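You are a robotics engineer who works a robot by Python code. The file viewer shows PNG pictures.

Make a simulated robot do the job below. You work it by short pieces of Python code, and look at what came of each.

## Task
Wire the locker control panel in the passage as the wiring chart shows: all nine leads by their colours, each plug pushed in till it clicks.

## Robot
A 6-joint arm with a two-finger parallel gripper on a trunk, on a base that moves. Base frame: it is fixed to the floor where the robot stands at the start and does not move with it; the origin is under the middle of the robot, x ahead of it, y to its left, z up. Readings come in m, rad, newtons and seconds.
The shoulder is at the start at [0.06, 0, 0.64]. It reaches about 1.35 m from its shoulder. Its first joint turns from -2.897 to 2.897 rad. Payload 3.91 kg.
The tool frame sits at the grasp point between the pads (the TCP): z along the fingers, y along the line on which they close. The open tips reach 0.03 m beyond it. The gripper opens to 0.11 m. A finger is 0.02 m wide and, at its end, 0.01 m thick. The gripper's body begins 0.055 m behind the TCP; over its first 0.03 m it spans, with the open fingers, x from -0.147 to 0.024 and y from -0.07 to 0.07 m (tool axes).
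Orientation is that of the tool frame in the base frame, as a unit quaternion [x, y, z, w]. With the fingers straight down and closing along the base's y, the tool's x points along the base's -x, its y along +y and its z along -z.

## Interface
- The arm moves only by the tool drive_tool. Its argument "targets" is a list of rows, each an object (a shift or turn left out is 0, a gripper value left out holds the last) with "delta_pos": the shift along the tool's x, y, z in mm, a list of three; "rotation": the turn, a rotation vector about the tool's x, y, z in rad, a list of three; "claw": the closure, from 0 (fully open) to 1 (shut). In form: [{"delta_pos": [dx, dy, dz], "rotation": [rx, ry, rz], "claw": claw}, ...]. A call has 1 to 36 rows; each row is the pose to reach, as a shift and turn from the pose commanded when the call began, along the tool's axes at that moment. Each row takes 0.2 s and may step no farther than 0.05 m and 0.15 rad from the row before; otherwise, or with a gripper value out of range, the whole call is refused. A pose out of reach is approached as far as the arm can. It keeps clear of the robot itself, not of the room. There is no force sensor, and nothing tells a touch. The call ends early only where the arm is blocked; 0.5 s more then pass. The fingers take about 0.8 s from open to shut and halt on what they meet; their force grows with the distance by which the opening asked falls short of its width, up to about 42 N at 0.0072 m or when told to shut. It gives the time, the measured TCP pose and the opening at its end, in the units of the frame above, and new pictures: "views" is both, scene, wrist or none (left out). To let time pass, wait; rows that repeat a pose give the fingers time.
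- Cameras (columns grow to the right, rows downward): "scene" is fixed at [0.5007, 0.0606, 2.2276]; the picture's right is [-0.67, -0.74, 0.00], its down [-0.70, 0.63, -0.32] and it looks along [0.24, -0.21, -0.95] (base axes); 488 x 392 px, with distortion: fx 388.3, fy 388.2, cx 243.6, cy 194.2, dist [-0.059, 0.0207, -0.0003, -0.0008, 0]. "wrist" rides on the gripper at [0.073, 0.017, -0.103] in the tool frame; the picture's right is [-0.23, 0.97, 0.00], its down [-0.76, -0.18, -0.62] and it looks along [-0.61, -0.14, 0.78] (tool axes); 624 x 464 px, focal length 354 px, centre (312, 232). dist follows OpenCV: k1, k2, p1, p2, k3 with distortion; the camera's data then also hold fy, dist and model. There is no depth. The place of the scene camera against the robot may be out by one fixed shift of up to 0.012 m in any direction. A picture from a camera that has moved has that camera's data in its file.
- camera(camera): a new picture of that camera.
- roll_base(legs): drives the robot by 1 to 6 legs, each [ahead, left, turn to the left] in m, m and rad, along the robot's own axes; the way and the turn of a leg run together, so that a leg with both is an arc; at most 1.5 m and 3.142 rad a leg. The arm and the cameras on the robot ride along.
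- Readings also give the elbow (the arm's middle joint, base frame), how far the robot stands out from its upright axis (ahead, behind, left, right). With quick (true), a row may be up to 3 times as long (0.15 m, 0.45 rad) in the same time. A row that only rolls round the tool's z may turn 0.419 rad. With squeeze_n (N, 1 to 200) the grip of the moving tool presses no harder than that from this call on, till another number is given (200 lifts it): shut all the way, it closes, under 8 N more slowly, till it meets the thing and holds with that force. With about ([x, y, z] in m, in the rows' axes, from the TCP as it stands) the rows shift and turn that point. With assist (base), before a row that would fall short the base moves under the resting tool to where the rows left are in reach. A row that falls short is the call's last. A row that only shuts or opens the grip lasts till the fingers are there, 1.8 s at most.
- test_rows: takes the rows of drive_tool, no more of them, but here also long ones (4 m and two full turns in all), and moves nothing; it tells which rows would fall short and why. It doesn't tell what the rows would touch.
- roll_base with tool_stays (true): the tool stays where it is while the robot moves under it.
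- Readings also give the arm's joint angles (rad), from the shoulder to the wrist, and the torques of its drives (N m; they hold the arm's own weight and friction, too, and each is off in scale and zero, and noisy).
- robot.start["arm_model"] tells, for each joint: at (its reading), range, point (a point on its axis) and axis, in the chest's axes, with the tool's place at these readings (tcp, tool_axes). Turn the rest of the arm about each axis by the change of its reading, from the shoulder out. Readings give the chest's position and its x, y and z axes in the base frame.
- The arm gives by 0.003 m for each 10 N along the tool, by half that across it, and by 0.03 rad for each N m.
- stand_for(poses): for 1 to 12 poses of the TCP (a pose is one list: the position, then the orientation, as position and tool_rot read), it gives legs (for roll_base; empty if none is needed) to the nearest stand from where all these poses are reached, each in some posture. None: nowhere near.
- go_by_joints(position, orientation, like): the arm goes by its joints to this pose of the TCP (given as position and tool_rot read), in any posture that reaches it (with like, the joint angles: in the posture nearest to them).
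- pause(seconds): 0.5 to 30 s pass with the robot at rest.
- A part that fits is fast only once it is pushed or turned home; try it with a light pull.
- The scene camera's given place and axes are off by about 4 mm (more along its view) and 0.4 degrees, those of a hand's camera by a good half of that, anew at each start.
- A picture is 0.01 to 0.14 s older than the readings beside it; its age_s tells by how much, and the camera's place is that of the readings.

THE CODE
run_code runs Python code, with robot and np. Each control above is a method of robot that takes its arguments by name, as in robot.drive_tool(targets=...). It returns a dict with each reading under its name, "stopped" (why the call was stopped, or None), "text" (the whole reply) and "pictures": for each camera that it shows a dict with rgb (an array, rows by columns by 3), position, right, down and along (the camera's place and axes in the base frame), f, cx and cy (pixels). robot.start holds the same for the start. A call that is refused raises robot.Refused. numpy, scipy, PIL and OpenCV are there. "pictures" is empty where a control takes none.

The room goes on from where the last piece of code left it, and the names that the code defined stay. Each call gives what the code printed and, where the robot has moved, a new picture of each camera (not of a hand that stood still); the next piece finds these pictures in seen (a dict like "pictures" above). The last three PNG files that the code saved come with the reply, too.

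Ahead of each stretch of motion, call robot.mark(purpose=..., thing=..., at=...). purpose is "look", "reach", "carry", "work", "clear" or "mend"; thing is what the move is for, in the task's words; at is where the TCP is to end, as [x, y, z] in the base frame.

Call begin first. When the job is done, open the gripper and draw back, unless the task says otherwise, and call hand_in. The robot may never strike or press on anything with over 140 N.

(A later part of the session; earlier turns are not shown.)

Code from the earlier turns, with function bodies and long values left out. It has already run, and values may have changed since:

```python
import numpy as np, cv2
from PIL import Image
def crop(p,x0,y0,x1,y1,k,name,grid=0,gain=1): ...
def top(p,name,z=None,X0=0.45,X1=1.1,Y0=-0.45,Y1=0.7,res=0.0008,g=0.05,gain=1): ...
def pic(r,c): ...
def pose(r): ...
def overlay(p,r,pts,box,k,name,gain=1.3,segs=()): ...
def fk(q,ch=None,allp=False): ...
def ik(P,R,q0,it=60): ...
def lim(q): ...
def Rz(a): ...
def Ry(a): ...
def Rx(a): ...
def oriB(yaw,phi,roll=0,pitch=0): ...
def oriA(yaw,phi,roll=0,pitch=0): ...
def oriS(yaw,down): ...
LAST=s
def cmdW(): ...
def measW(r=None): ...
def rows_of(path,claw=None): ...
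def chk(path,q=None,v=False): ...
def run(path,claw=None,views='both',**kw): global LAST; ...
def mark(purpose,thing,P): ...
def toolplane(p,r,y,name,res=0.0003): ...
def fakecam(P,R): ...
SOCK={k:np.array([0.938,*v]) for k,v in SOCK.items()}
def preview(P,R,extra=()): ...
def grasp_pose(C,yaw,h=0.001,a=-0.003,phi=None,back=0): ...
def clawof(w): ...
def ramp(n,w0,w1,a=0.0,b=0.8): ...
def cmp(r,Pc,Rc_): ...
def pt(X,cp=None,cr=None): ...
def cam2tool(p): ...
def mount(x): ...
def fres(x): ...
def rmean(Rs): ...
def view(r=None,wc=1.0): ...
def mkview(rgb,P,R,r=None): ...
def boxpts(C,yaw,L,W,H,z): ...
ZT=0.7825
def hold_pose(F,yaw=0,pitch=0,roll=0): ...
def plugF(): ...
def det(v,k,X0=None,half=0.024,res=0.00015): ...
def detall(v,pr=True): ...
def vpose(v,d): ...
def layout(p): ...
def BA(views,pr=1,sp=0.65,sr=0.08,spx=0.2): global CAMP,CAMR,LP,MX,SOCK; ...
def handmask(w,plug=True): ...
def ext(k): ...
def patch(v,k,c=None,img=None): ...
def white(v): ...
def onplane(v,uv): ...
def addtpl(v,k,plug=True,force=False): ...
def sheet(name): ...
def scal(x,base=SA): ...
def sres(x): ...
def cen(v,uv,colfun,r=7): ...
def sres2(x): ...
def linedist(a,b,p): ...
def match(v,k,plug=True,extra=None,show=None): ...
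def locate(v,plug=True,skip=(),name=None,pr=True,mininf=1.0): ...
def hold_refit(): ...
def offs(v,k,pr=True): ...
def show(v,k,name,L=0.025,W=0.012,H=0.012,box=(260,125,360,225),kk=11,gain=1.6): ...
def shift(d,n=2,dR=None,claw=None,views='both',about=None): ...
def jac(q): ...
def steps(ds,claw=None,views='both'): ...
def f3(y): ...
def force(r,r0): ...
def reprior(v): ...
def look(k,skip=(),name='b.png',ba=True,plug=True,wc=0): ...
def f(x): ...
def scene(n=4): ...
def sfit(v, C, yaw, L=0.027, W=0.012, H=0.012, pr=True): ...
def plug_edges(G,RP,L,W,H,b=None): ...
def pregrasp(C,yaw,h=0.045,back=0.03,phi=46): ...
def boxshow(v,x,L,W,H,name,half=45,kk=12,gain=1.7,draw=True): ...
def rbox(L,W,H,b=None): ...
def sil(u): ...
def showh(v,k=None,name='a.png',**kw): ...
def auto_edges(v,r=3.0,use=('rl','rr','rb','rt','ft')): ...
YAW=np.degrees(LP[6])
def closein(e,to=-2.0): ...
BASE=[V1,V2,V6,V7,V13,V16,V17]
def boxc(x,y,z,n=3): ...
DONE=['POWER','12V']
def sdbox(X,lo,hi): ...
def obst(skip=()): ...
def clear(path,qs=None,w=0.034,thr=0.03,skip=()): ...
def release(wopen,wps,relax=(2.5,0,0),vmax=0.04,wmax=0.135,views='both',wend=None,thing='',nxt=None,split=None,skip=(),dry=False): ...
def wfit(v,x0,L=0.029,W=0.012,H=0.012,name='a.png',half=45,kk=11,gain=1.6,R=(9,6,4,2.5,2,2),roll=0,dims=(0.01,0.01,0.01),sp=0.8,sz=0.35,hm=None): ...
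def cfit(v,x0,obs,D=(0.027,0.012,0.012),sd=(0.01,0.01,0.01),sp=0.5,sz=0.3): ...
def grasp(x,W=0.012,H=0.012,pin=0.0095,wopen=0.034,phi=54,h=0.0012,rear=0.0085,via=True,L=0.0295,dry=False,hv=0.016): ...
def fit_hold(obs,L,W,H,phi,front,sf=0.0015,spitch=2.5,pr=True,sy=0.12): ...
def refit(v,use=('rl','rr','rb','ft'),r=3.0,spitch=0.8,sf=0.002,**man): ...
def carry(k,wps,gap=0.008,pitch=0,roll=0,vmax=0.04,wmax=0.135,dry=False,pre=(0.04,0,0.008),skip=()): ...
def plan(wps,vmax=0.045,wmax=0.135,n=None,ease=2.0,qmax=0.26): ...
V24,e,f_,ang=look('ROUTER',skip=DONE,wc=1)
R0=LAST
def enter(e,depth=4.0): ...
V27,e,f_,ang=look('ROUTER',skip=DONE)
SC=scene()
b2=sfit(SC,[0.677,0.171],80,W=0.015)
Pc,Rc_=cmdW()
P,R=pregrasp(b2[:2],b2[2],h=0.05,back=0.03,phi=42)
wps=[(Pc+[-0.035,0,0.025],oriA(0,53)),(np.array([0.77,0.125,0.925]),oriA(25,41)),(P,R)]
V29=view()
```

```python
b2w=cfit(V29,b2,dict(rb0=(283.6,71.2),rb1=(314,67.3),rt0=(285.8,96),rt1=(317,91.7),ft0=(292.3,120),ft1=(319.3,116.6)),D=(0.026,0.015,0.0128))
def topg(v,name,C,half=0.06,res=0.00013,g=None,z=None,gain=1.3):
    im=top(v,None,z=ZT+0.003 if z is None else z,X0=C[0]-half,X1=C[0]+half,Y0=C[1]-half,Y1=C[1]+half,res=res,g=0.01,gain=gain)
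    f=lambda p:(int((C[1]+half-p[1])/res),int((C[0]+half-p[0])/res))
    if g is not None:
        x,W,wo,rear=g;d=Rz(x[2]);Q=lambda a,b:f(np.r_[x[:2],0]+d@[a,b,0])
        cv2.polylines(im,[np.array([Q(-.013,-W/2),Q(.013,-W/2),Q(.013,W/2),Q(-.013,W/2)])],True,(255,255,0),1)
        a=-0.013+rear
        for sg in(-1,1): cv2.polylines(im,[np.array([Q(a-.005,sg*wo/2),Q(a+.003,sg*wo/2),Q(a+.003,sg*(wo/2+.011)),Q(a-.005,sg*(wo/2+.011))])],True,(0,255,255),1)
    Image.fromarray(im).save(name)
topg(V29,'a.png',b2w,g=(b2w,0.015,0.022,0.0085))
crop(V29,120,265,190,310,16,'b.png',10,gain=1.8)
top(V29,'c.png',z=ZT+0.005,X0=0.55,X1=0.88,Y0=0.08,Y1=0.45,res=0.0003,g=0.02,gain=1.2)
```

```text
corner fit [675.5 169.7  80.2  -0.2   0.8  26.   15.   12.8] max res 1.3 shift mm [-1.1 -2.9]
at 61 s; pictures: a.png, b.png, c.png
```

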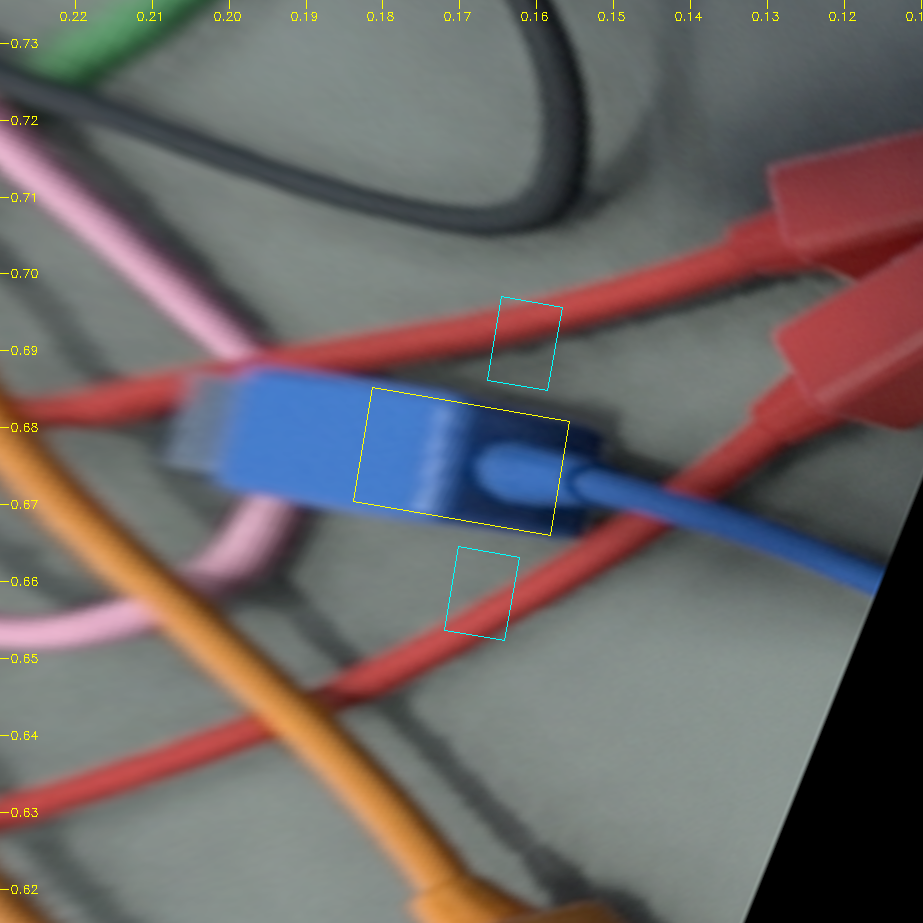

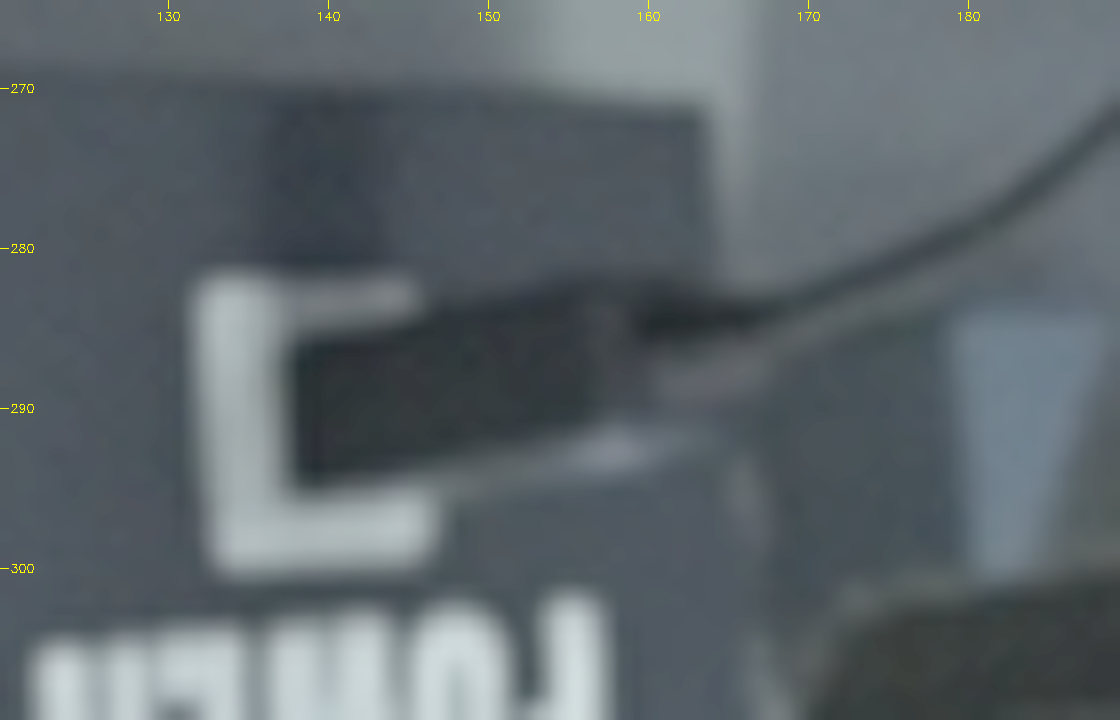

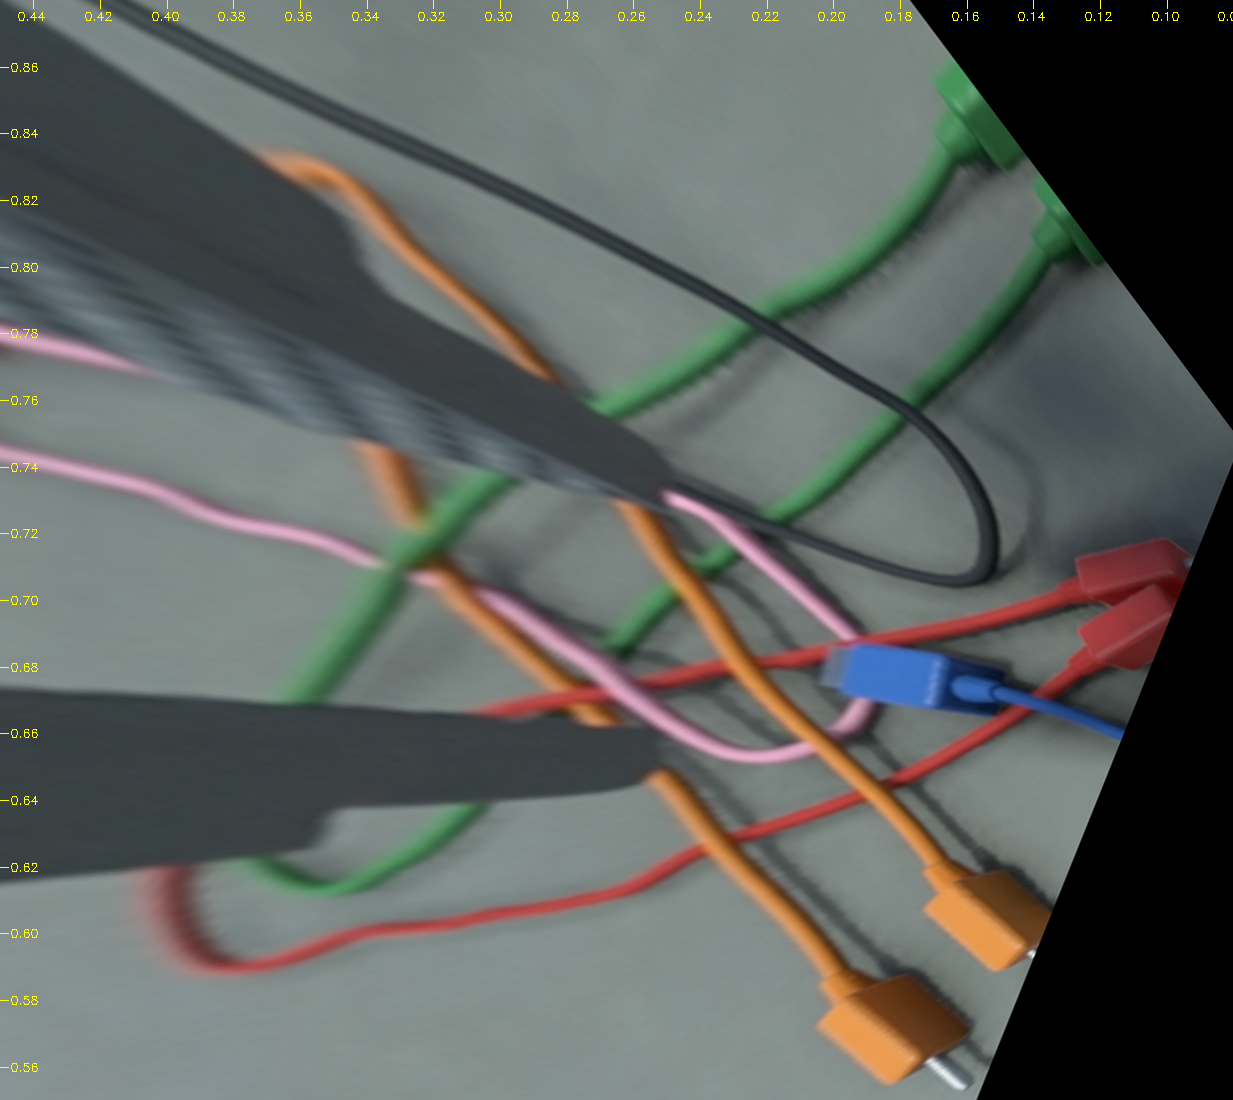

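```python
V30=grasp(b2w,W=0.015,H=0.013,pin=0.011,wopen=0.0215,phi=53,h=0.0022,rear=0.009,hv=0.02)
o=refit(V30);showh(V30)
```

```text
rows 6 min margin 0.488 max dq 0.09 end [ 0.4755  0.1286  0.      2.0775  1.0704  1.1316 -2.0565]
clear [(2.2, 'fingers', 'table', 5), (19.7, 'cam', 'table', 5)]
t 63.2 P [0.6718 0.1464 0.8102] err mm [-0.0632 -1.7007 -0.5408] rot err deg [-0.0647  0.0641  0.0317] w 0.0148
[1.51, -28.96, 0.38, -16.72, 1.12, 0.31, -0.01]
hold front,y,up,pitch [23.69  0.08  3.12  2.03] [1.02 0.11 0.17 0.47] res [ 0.5  0.7 -1.4 -1.4  1.   1.  -0.6 -0.6]
at 63 s; pictures: scene, wrist, a.png
```

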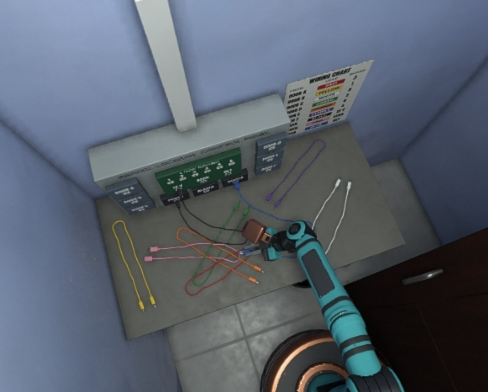

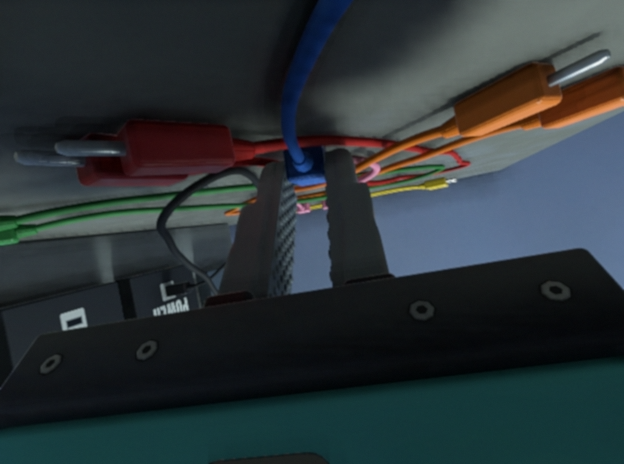

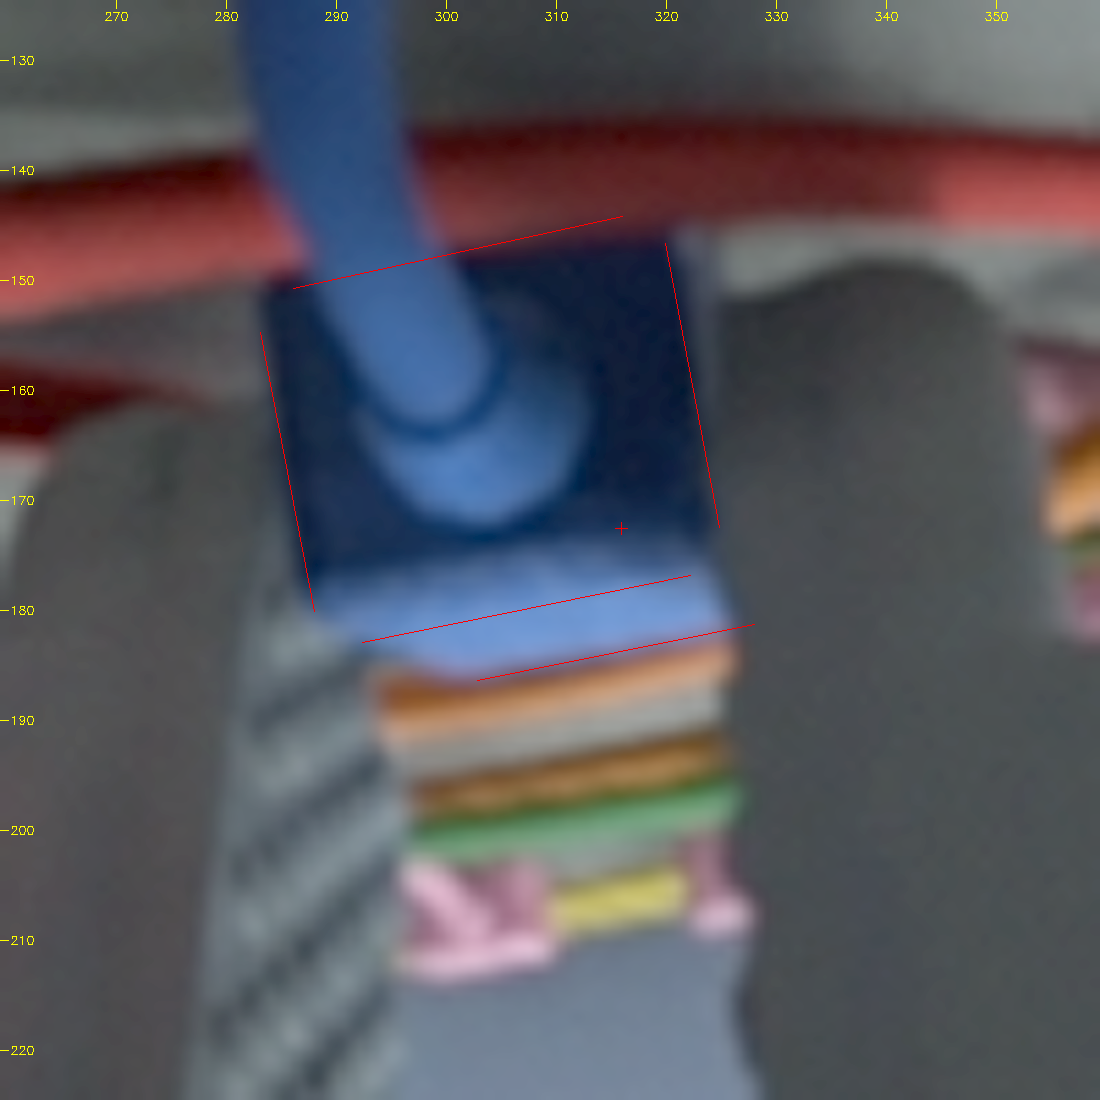

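```python
refit(V30,use=('rl','rr','ft'))
F0=plugF()
wps=[hold_pose(F0+[0,0,0.055],79,2),hold_pose([0.73,0.165,0.94],48,8),hold_pose([0.82,0.155,0.985],6,3)]
mark('carry','blue lead, second plug to NET',hold_pose(SOCK['NET'],YAW)[0])
r=carry('NET',wps)
VIEWS=BASE.copy()
V31,e,f_,ang=look('NET',skip=DONE,wc=1);showh(V31,'NET')
```

```text
hold front,y,up,pitch [22.74  0.14  3.21 -0.04] [1.05 0.11 0.17 0.8 ] res [ 0.3  0.2 -1.6 -1.6 -0.   0. ]
rows 17 min margin 0.486 max dq 0.26 end [ 0.215   0.1333  0.      1.7326 -0.408   0.3895  0.4955]
clear [(9.6, 'fingers', 'table', 0), (9.8, 'fingers', 'board', 17), (14.0, 'gopro', 'board', 17)]
t 67.1 P [0.868  0.1558 0.9819] err mm [-0.0704  1.2509 -0.8222] rot err deg [ 0.1941 -0.3375  0.1931] w 0.0148
E det [0.   1.3  1.01]
F det [0.   1.49 1.52]
SCAN det [0.   0.33 1.19]
NET tpl [0.   0.6  1.04] inf 8.8 bad 0.05 
layout [ 927.3  244.7 1062.5 1036.5  959.5  855.5    6.7   -0.2] sd [0.8 0.3 0.3 0.3 0.3 0.3 1.5 0.6]
mount [ 0.89  1.61  1.42  0.05 -0.09  0.15  0.87] [0.41 0.27 0.69 0.07 0.07 0.06 0.23] chi2 43 91
[-0.52 -0.44 -0.89 -0.02  0.04 -0.03] {'E': (0.0, -0.0), 'F': (-0.0, -0.0), 'SCAN': (-0.0, -0.1), 'NET': (0.0, 0.1)}
tau [1.33, -32.41, 0.41, -21.03, -0.18, -1.53, 0.0]
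NET tip mm [-8.49  1.29 -0.6 ] front mm [-19.49   1.27  -0.65] yaw,pitch,roll [ 0.09 -0.26  0.17] pose-cmd [-0.45  0.69 -1.21]
at 67 s; pictures: scene, wrist, b.png, a.png
```

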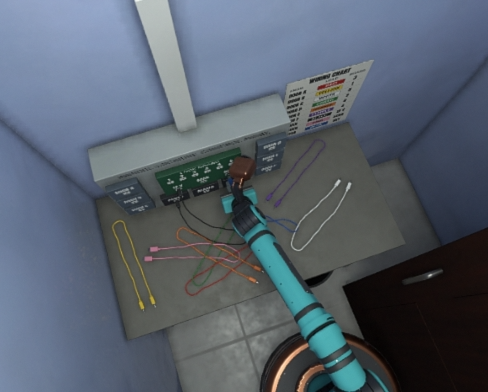

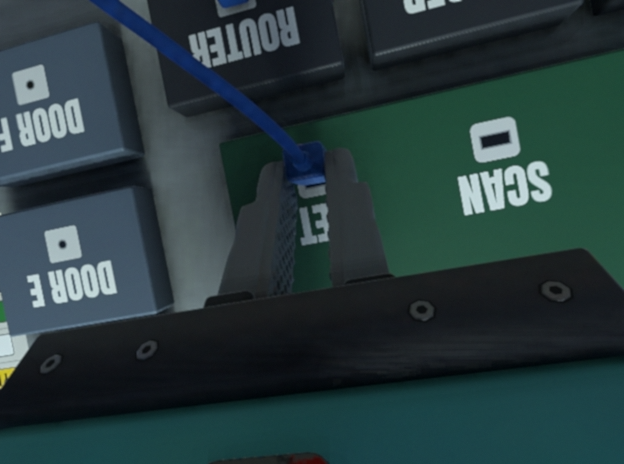

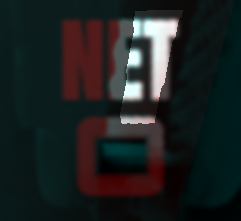

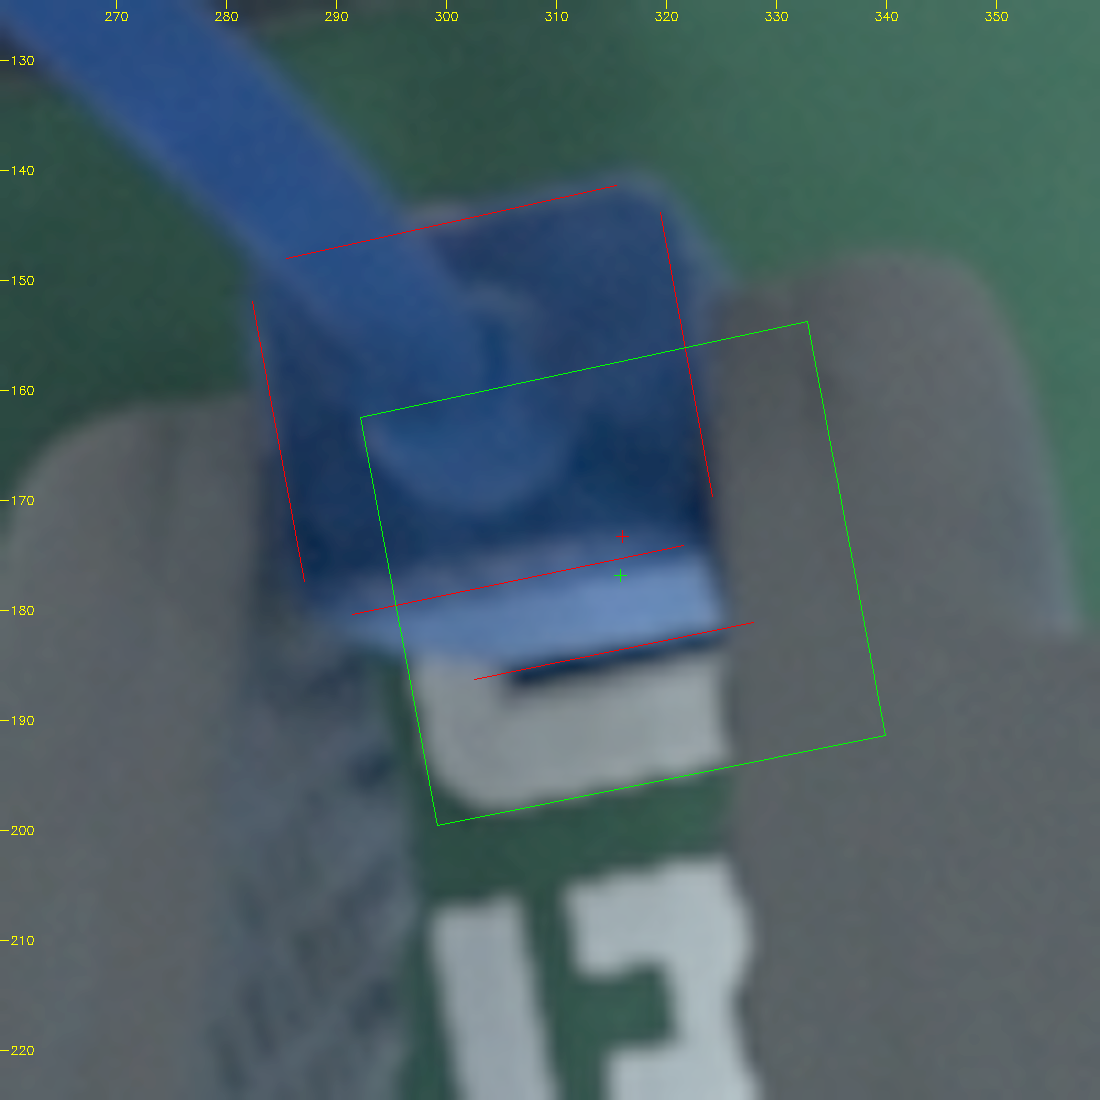

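```python
AIM=np.array([0.15,0.35]);R0=LAST
mark('work','blue lead, plug into NET',hold_pose(SOCK['NET'],YAW)[0])
enter(e,6)
V32,e,f_,ang=look('NET',skip=DONE);print(force(LAST,R0));showh(V32,'NET')
```

```text
cmd [14.49 -1.14  0.95]
t 68.9 P [0.8822 0.1527 0.9847] err mm [-0.444  -0.8272  1.027 ] rot err deg [0.1703 0.0241 0.3336] w 0.0148
E det [0.   0.77 0.65]
F tpl [0.   0.83 1.  ] inf 27.9 bad 0.00 
SCAN det [ 0.   -0.06  0.85]
NET tpl [0.   0.13 0.81] inf 6.2 bad 0.07 
layout [ 927.4  244.7 1062.6 1036.6  959.6  855.6    7.    -0.3] sd [0.8 0.3 0.3 0.3 0.3 0.3 1.4 0.6]
mount [ 0.9   1.61  1.44  0.05 -0.09  0.14  0.87] [0.4  0.27 0.69 0.07 0.06 0.06 0.23] chi2 45 99
[-0.44 -0.06 -0.6  -0.04  0.01 -0.03] {'E': (-0.0, 0.0), 'F': (-0.0, 0.0), 'SCAN': (-0.0, -0.0), 'NET': (0.1, -0.1)}
tau [2.54, -33.6, 0.25, -22.91, -0.36, -2.27, 0.12]
NET tip mm [ 5.42 -0.7   1.  ] front mm [-5.58 -0.73  1.  ] yaw,pitch,roll [ 0.14 -0.02  0.09] pose-cmd [-0.84 -0.17 -0.25]
[-2.6414  0.8919 -2.0506]
at 69 s; pictures: scene, wrist, b.png, a.png
```

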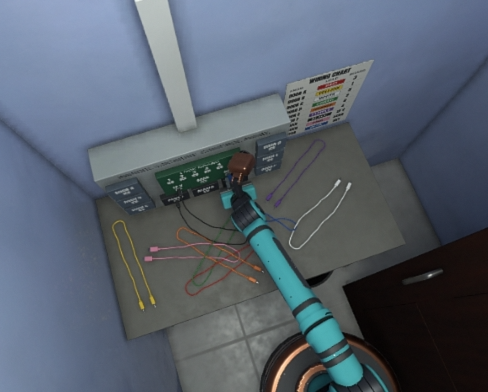

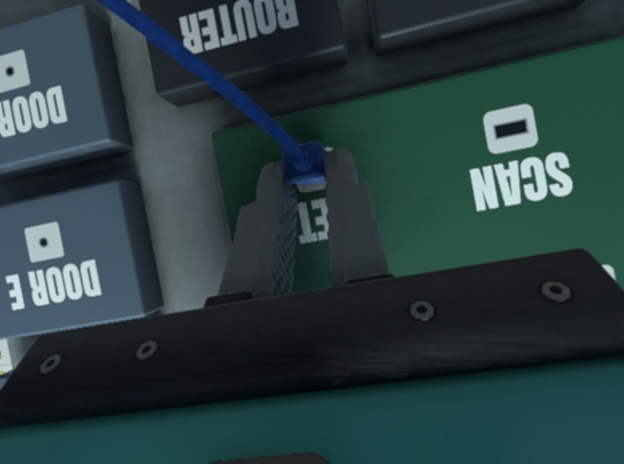

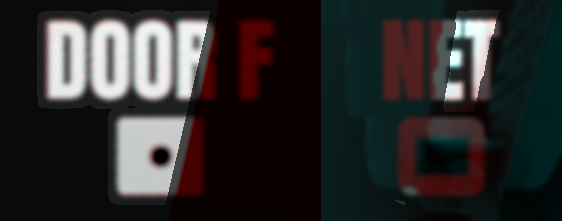

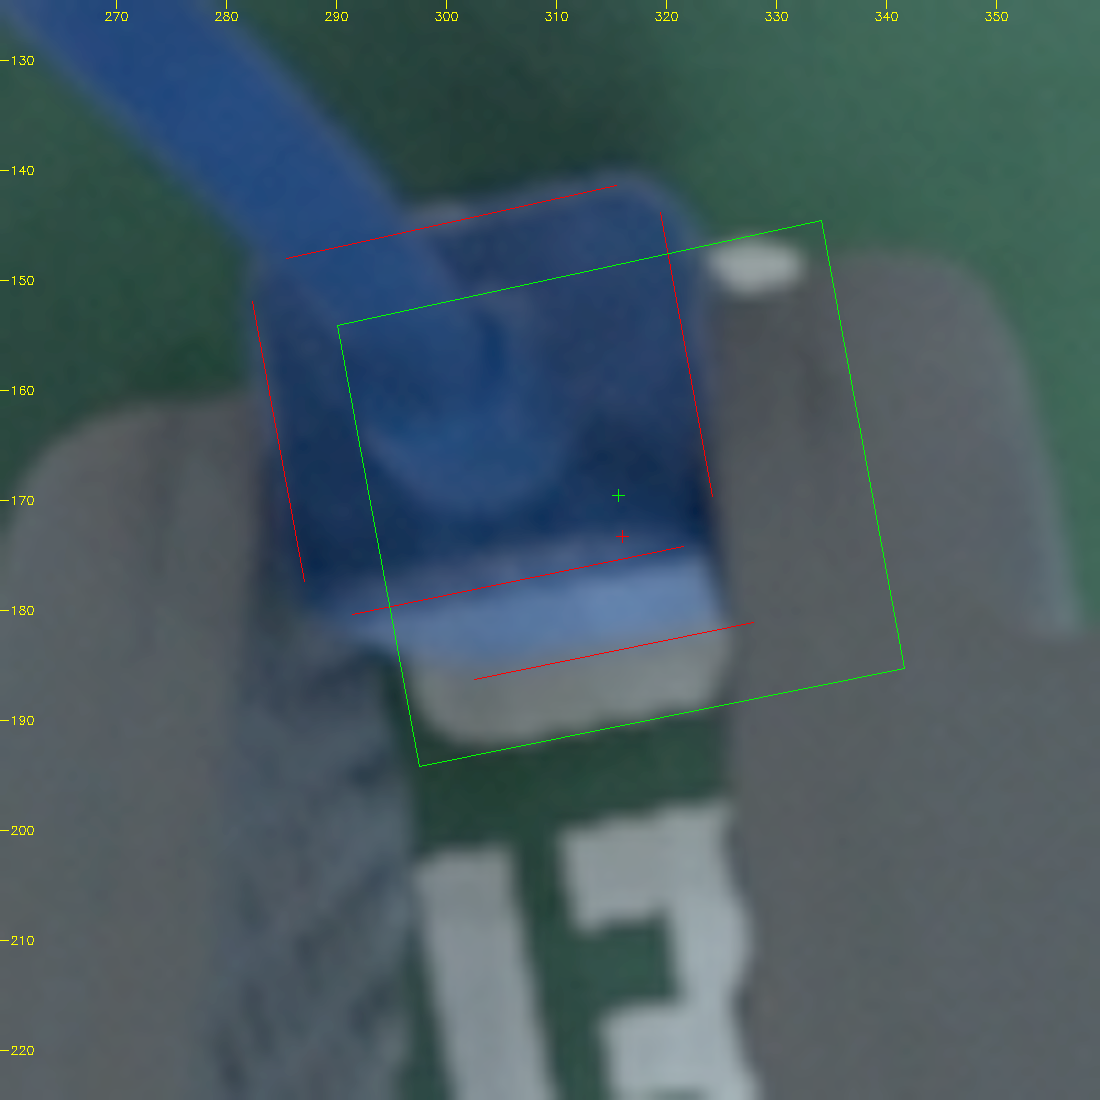

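```python
steps([(2.5,0.4,-0.4),(5,0.6,-0.5),(8,0.6,-0.5),(11,0.6,-0.5),(13.5,0.6,-0.5)])
V33,e,f_,ang=look('NET',skip=DONE);print(force(LAST,R0))
if f_[0]>-0.002:
    steps([(2,0,0),(4,0,0),(6,0,0)])
    V34,e,f_,ang=look('NET',skip=DONE);print(force(LAST,R0));showh(V34,'NET')
```

```text
t 70.1 P [0.8888 0.1527 0.9832] err mm [-7.3087 -1.4678  0.027 ] rot err deg [-0.0579  0.6046  0.0223] w 0.0147
E det [ 0.   -1.22 -0.15]
F tpl [ 0.   -1.38 -0.45] inf 22.0 bad 0.00 
SCAN det [ 0.   -0.6   0.05]
NET tpl [ 0.   -0.93  0.13] inf 6.9 bad 0.06 
layout [ 927.3  244.6 1062.6 1036.7  959.6  855.6    6.7   -0.3] sd [0.8 0.3 0.3 0.3 0.3 0.3 1.4 0.6]
mount [ 0.94  1.66  1.46  0.07 -0.11  0.15  0.87] [0.4  0.26 0.69 0.07 0.06 0.06 0.23] chi2 50 107
[ 0.38  0.75 -0.09 -0.03 -0.05 -0.  ] {'E': (-0.1, 0.1), 'F': (0.1, 0.0), 'SCAN': (-0.0, 0.1), 'NET': (0.1, -0.2)}
tau [2.52, -29.89, 0.15, -24.9, -0.77, -4.59, 0.2]
NET tip mm [13.33 -0.09  0.66] front mm [ 2.33 -0.08  0.77] yaw,pitch,roll [-0.04  0.6  -0.05] pose-cmd [-6.26 -0.07  0.52]
[-15.9966  -0.6493  -1.8292]
t 70.9 P [0.8893 0.1541 0.9848] err mm [-12.8314  -0.1004   1.627 ] rot err deg [-0.0167  1.3988 -0.1283] w 0.0147
E det [ 0.   -0.4   0.01]
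F tpl [ 0.   -0.67 -0.39] inf 21.2 bad 0.00 
SCAN det [0.   0.31 0.09]
NET tpl [0.   0.01 0.16] inf 6.9 bad 0.03 
layout [ 927.3  244.6 1062.7 1036.7  959.7  855.7    6.6   -0.2] sd [0.8 0.3 0.3 0.3 0.3 0.3 1.4 0.5]
mount [ 0.99  1.68  1.47  0.07 -0.13  0.15  0.87] [0.4  0.26 0.68 0.07 0.05 0.06 0.23] chi2 53 115
[ 0.43 -0.07 -0.18 -0.01 -0.07  0.01] {'E': (-0.1, 0.1), 'F': (0.1, 0.0), 'SCAN': (-0.0, 0.0), 'NET': (0.0, -0.2)}
tau [2.53, -24.95, 0.29, -30.67, -0.89, -7.39, 0.26]
NET tip mm [13.6   0.11  0.53] front mm [2.6  0.13 0.79] yaw,pitch,roll [-0.1   1.33  0.  ] pose-cmd [-11.75   0.14   1.1 ]
[-33.3627  -3.5634  -2.9238]
at 71 s; pictures: scene, wrist, b.png, a.png
```

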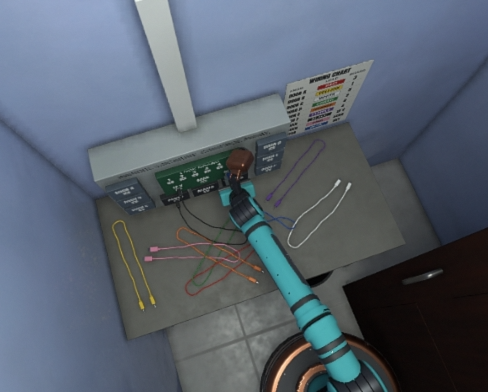

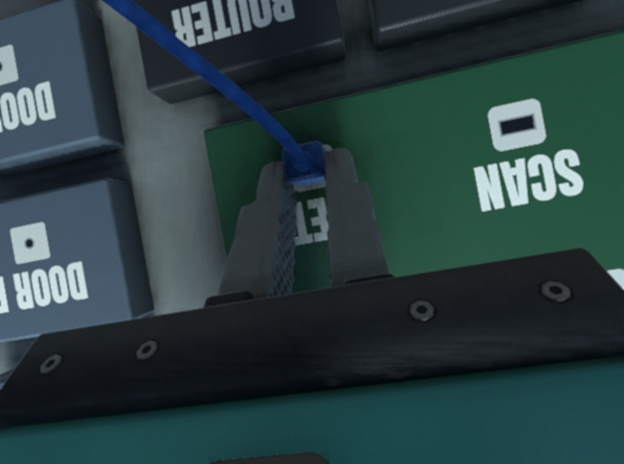

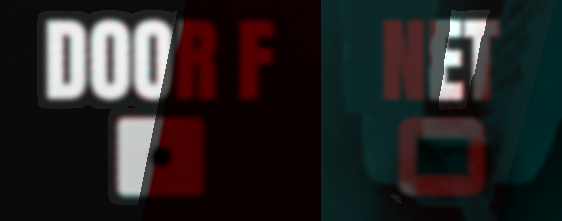

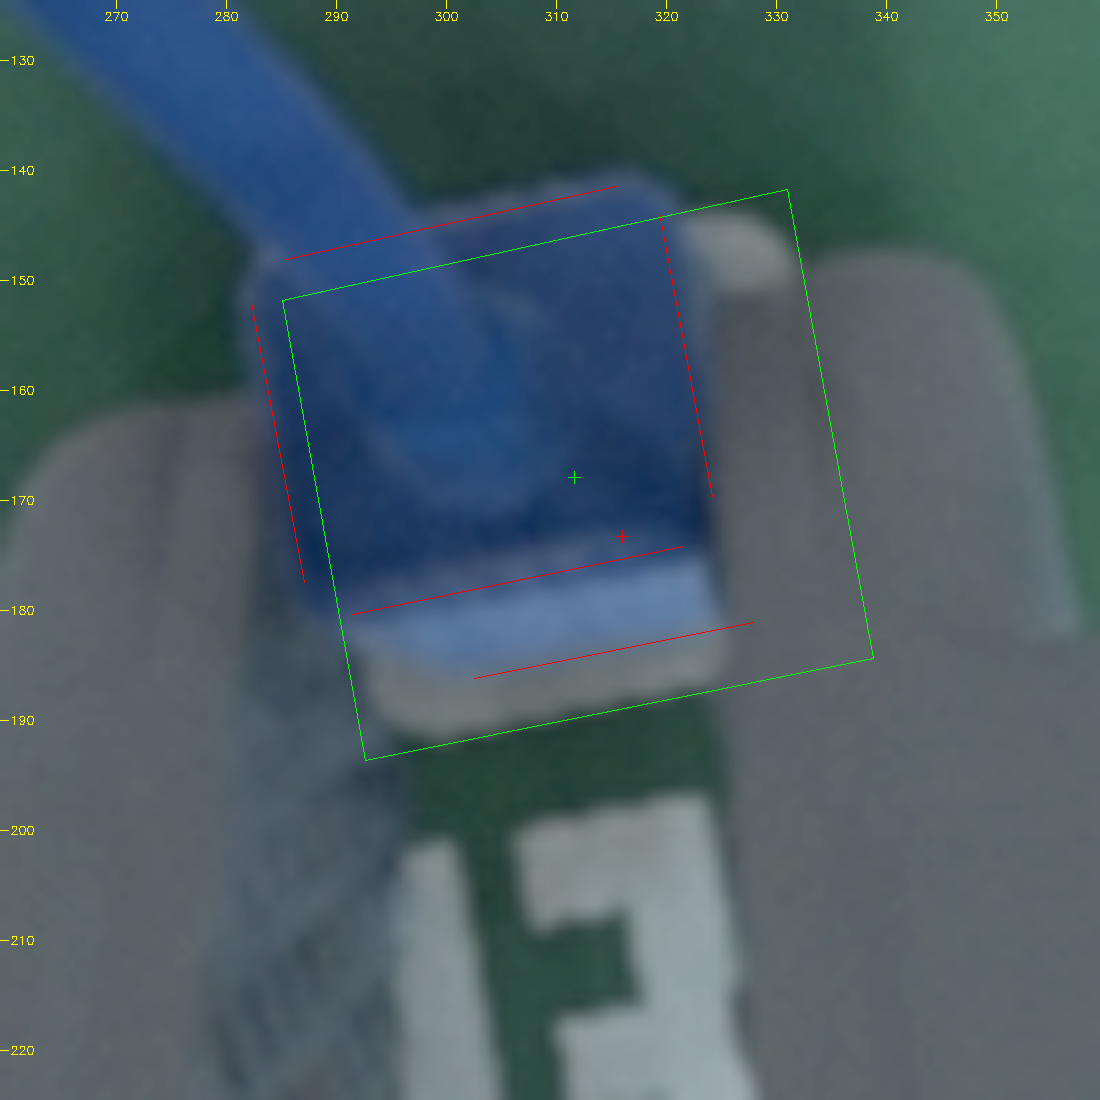

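```python
steps([(-5,0,0),(-10.5,0,0),(-14.8,0,0),(-16.5,0,0)])
V35,e,f_,ang=look('NET',skip=DONE);print(force(LAST,R0))
SC=scene();top(SC,'a.png',X0=0.5,X1=0.98,Y0=-0.35,Y1=0.67,res=0.0007,gain=1.4)
```

```text
t 71.9 P [0.8892 0.1542 0.9823] err mm [ 3.6283  0.1007 -0.873 ] rot err deg [ 0.1756 -0.4985  0.0323] w 0.0147
E det [ 0.   -0.08 -0.74]
F tpl [ 0.    0.12 -0.69] inf 18.2 bad 0.00 
SCAN det [ 0.    0.04 -0.51]
NET tpl [ 0.   -0.11 -0.52] inf 6.3 bad 0.07 
layout [ 927.3  244.6 1062.6 1036.6  959.6  855.6    6.7   -0.2] sd [0.8 0.2 0.3 0.3 0.3 0.3 1.3 0.5]
mount [ 0.96  1.7   1.46  0.08 -0.12  0.15  0.87] [0.39 0.26 0.68 0.07 0.05 0.05 0.23] chi2 55 123
[ 0.11  0.09  0.51 -0.05  0.02 -0.04] {'E': (0.0, 0.0), 'F': (-0.1, 0.0), 'SCAN': (-0.0, 0.1), 'NET': (0.1, -0.1)}
tau [1.85, -34.83, 0.2, -17.07, 0.26, 0.33, 0.11]
NET tip mm [13.53  0.22  0.72] front mm [2.53 0.22 0.64] yaw,pitch,roll [ 0.   -0.44  0.11] pose-cmd [ 3.94  0.2  -0.35]
[11.479   1.5466  1.5677]
at 72 s; pictures: scene, wrist, b.png, a.png
```

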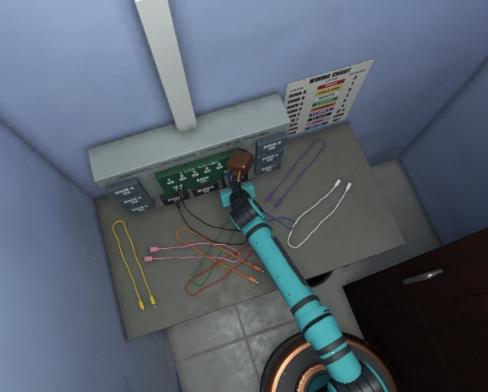

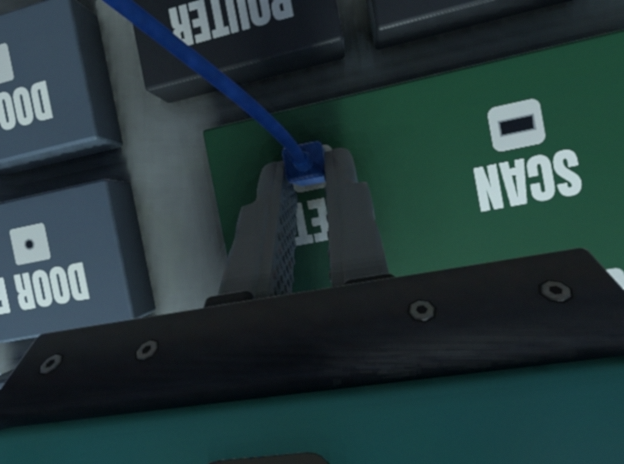

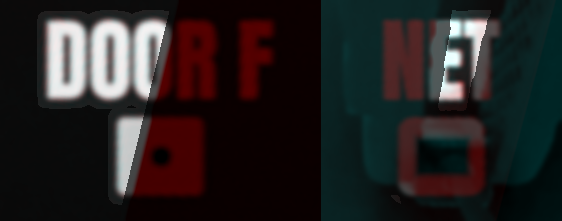

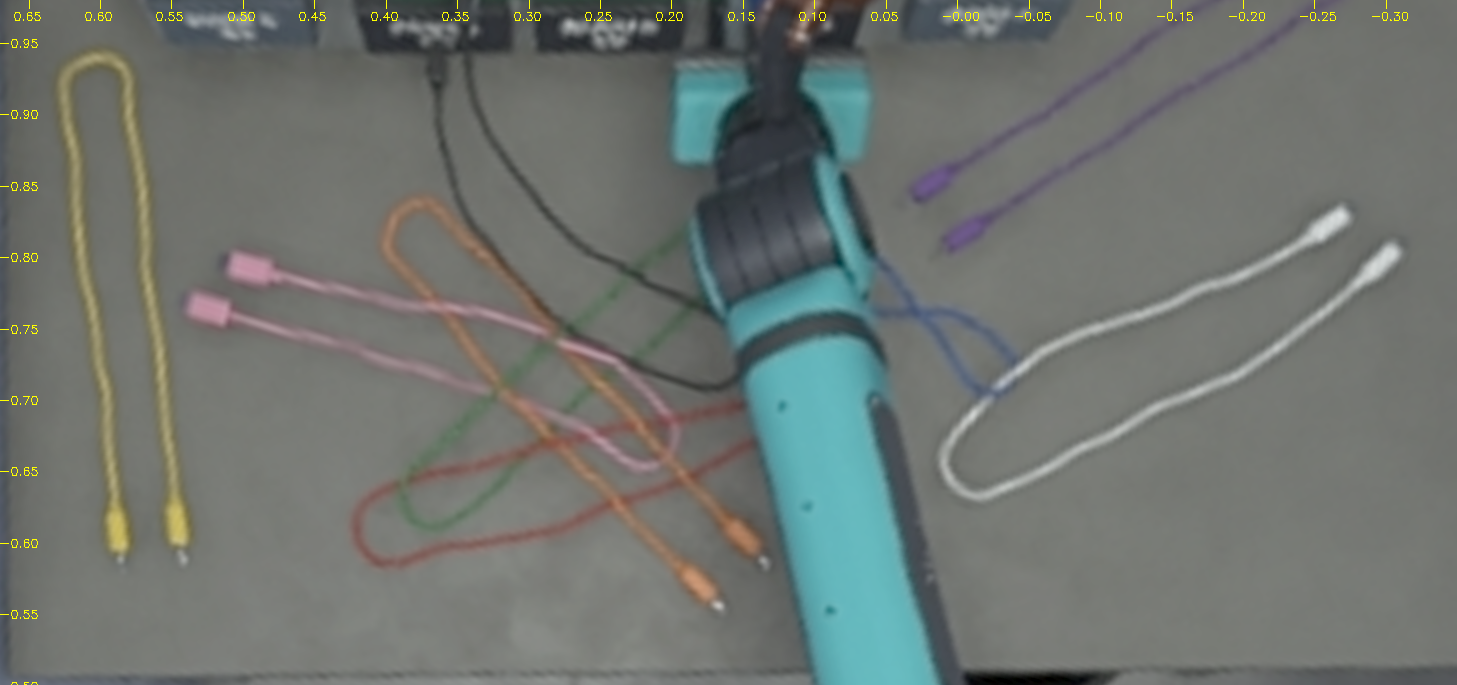

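```python
DONE.append('NET');BASE.append(V31)
p1=sfit(SC,[0.793,0.495],77,W=0.017,H=0.009);p2=sfit(SC,[0.764,0.525],77,W=0.017,H=0.009)
Pc,Rc_=cmdW()
P,R=pregrasp(p1[:2],p1[2],h=0.05,back=0.03,phi=43)
wps=[(Pc+[-0.038,0,0.025],oriA(0,52)),(np.array([0.77,0.27,1.01]),oriA(32,43)),(np.array([0.772,0.42,0.93]),oriA(68,42)),(P,R)]
mark('reach','pink lead, first plug',grasp_pose(p1[:2],p1[2])[0])
r=release(0.034,wps,relax=(3.5,0,0),skip=['NET'])
V36=view();boxshow(V36,p1,0.026,0.017,0.009,'a.png',draw=False,half=55,kk=10,gain=1.1)
boxshow(V36,p2,0.026,0.017,0.009,'b.png',draw=False,half=45,kk=10,gain=1.1)
```

```text
scene fit [ 0.7923  0.4951 76.0533]
scene fit [ 0.7639  0.524  74.0111]
rows 17 min margin 0.790 max dq 0.25 end [ 0.0143  0.3198  0.      1.6628  0.823   0.842  -1.3992]
clear [(7.8, 'fingers', 'board', 0), (12.6, 'gopro', 'board', 0), (29.8, 'gopro', 'box', 0)]
t 75.7 P [0.7794 0.4504 0.8614] err mm [-1.6922  0.1372  0.1394] rot err deg [-0.2718 -0.0054  0.104 ] w 0.0336
at 76 s; pictures: scene, wrist, a.png, b.png
```

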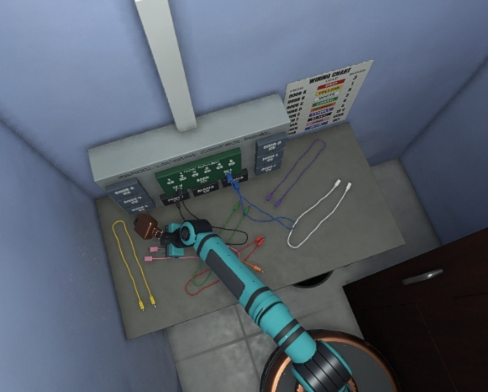

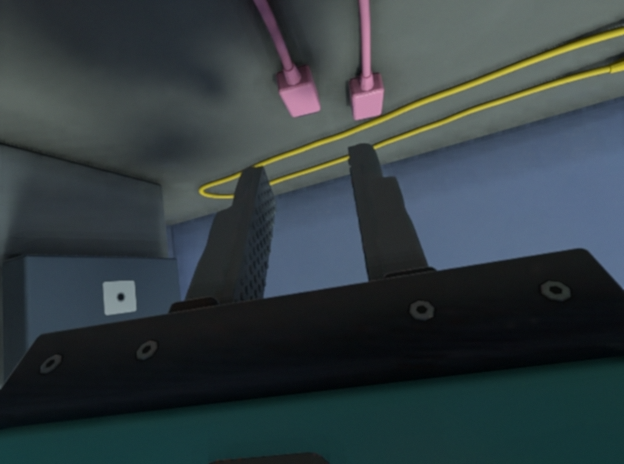

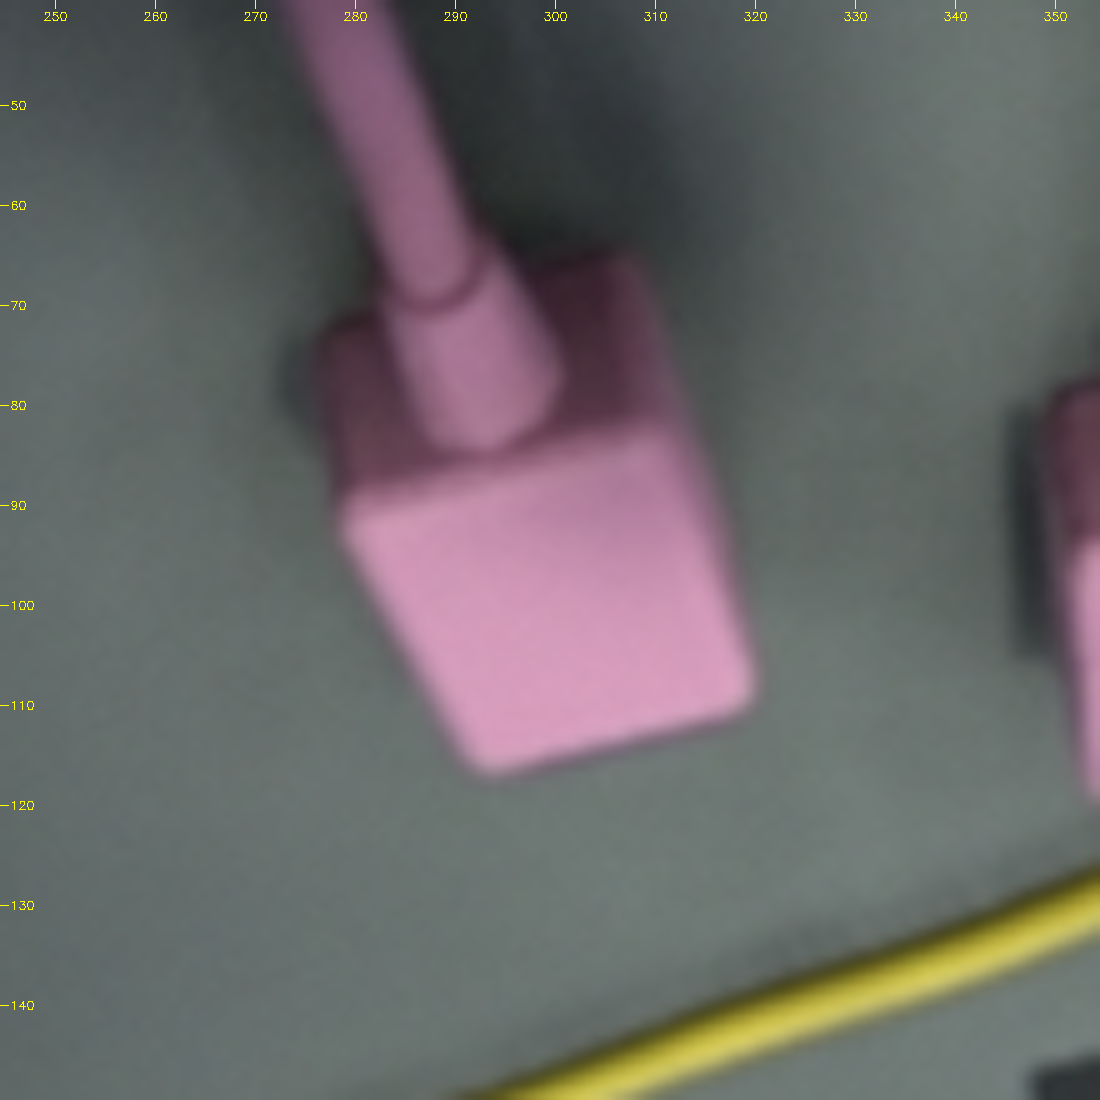

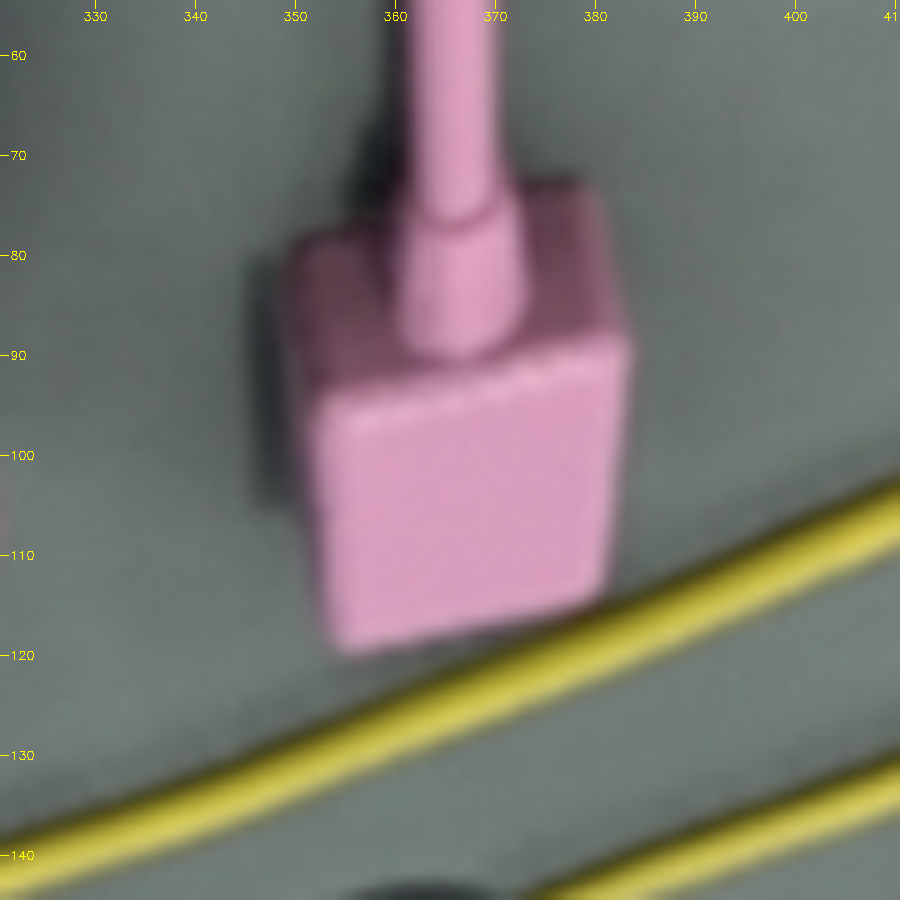

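```python
p1w=cfit(V36,p1,dict(rb0=(275.7,71.8),rb1=(308.3,64),rt0=(278.3,91),rt1=(311.5,83),ft0=(291.5,118),ft1=(321,110.7)),D=(0.026,0.017,0.01),sd=(3,3,3))
p2w=cfit(V36,p2,dict(rb0=(349,77.8),rb1=(380,71.8),rt0=(352,95),rt1=(383.8,88.5),ft0=(353,120.5),ft1=(381.3,115)),D=(0.026,0.017,0.01),sd=(3,3,3))
topg(SC,'a.png',p1w,g=(p1w,0.016,0.03,0.0085))
V37=grasp(p1w,W=round(p1w[5],3),H=round(p1w[6],3),pin=0.011,wopen=0.03,phi=54.5,h=0.001,rear=0.0095)
o=refit(V37);showh(V37,name='b.png',gain=1.2)
```

```text
corner fit [791.3 492.   76.4   0.   -0.1  27.9  16.2  10. ] max res 0.4 shift mm [-0.9 -3.1]
corner fit [763.6 520.2  74.1   0.   -0.2  28.7  16.3   9.7] max res 0.6 shift mm [-0.3 -3.8]
rows 5 min margin 0.812 max dq 0.15 end [ 0.0217  0.3692  0.      1.7538  1.2165  0.7792 -1.7667]
clear [(1.0, 'fingers', 'table', 4), (14.7, 'cam', 'table', 4)]
t 77.6 P [0.784  0.4712 0.8088] err mm [-2.0998  0.6731 -0.2622] rot err deg [-0.303  -0.2027 -0.2755] w 0.0157
[2.51, -42.06, -0.07, -17.53, 0.81, -0.05, -0.03]
weak rl 20.462685 2.9000000000000057
hold front,y,up,pitch [21.48  0.15  3.47 -1.25] [1.55 0.11 0.2  0.49] res [-1.4 -1.4 -0.6 -0.6  0.3  0.4]
at 78 s; pictures: scene, wrist, a.png, b.png
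```

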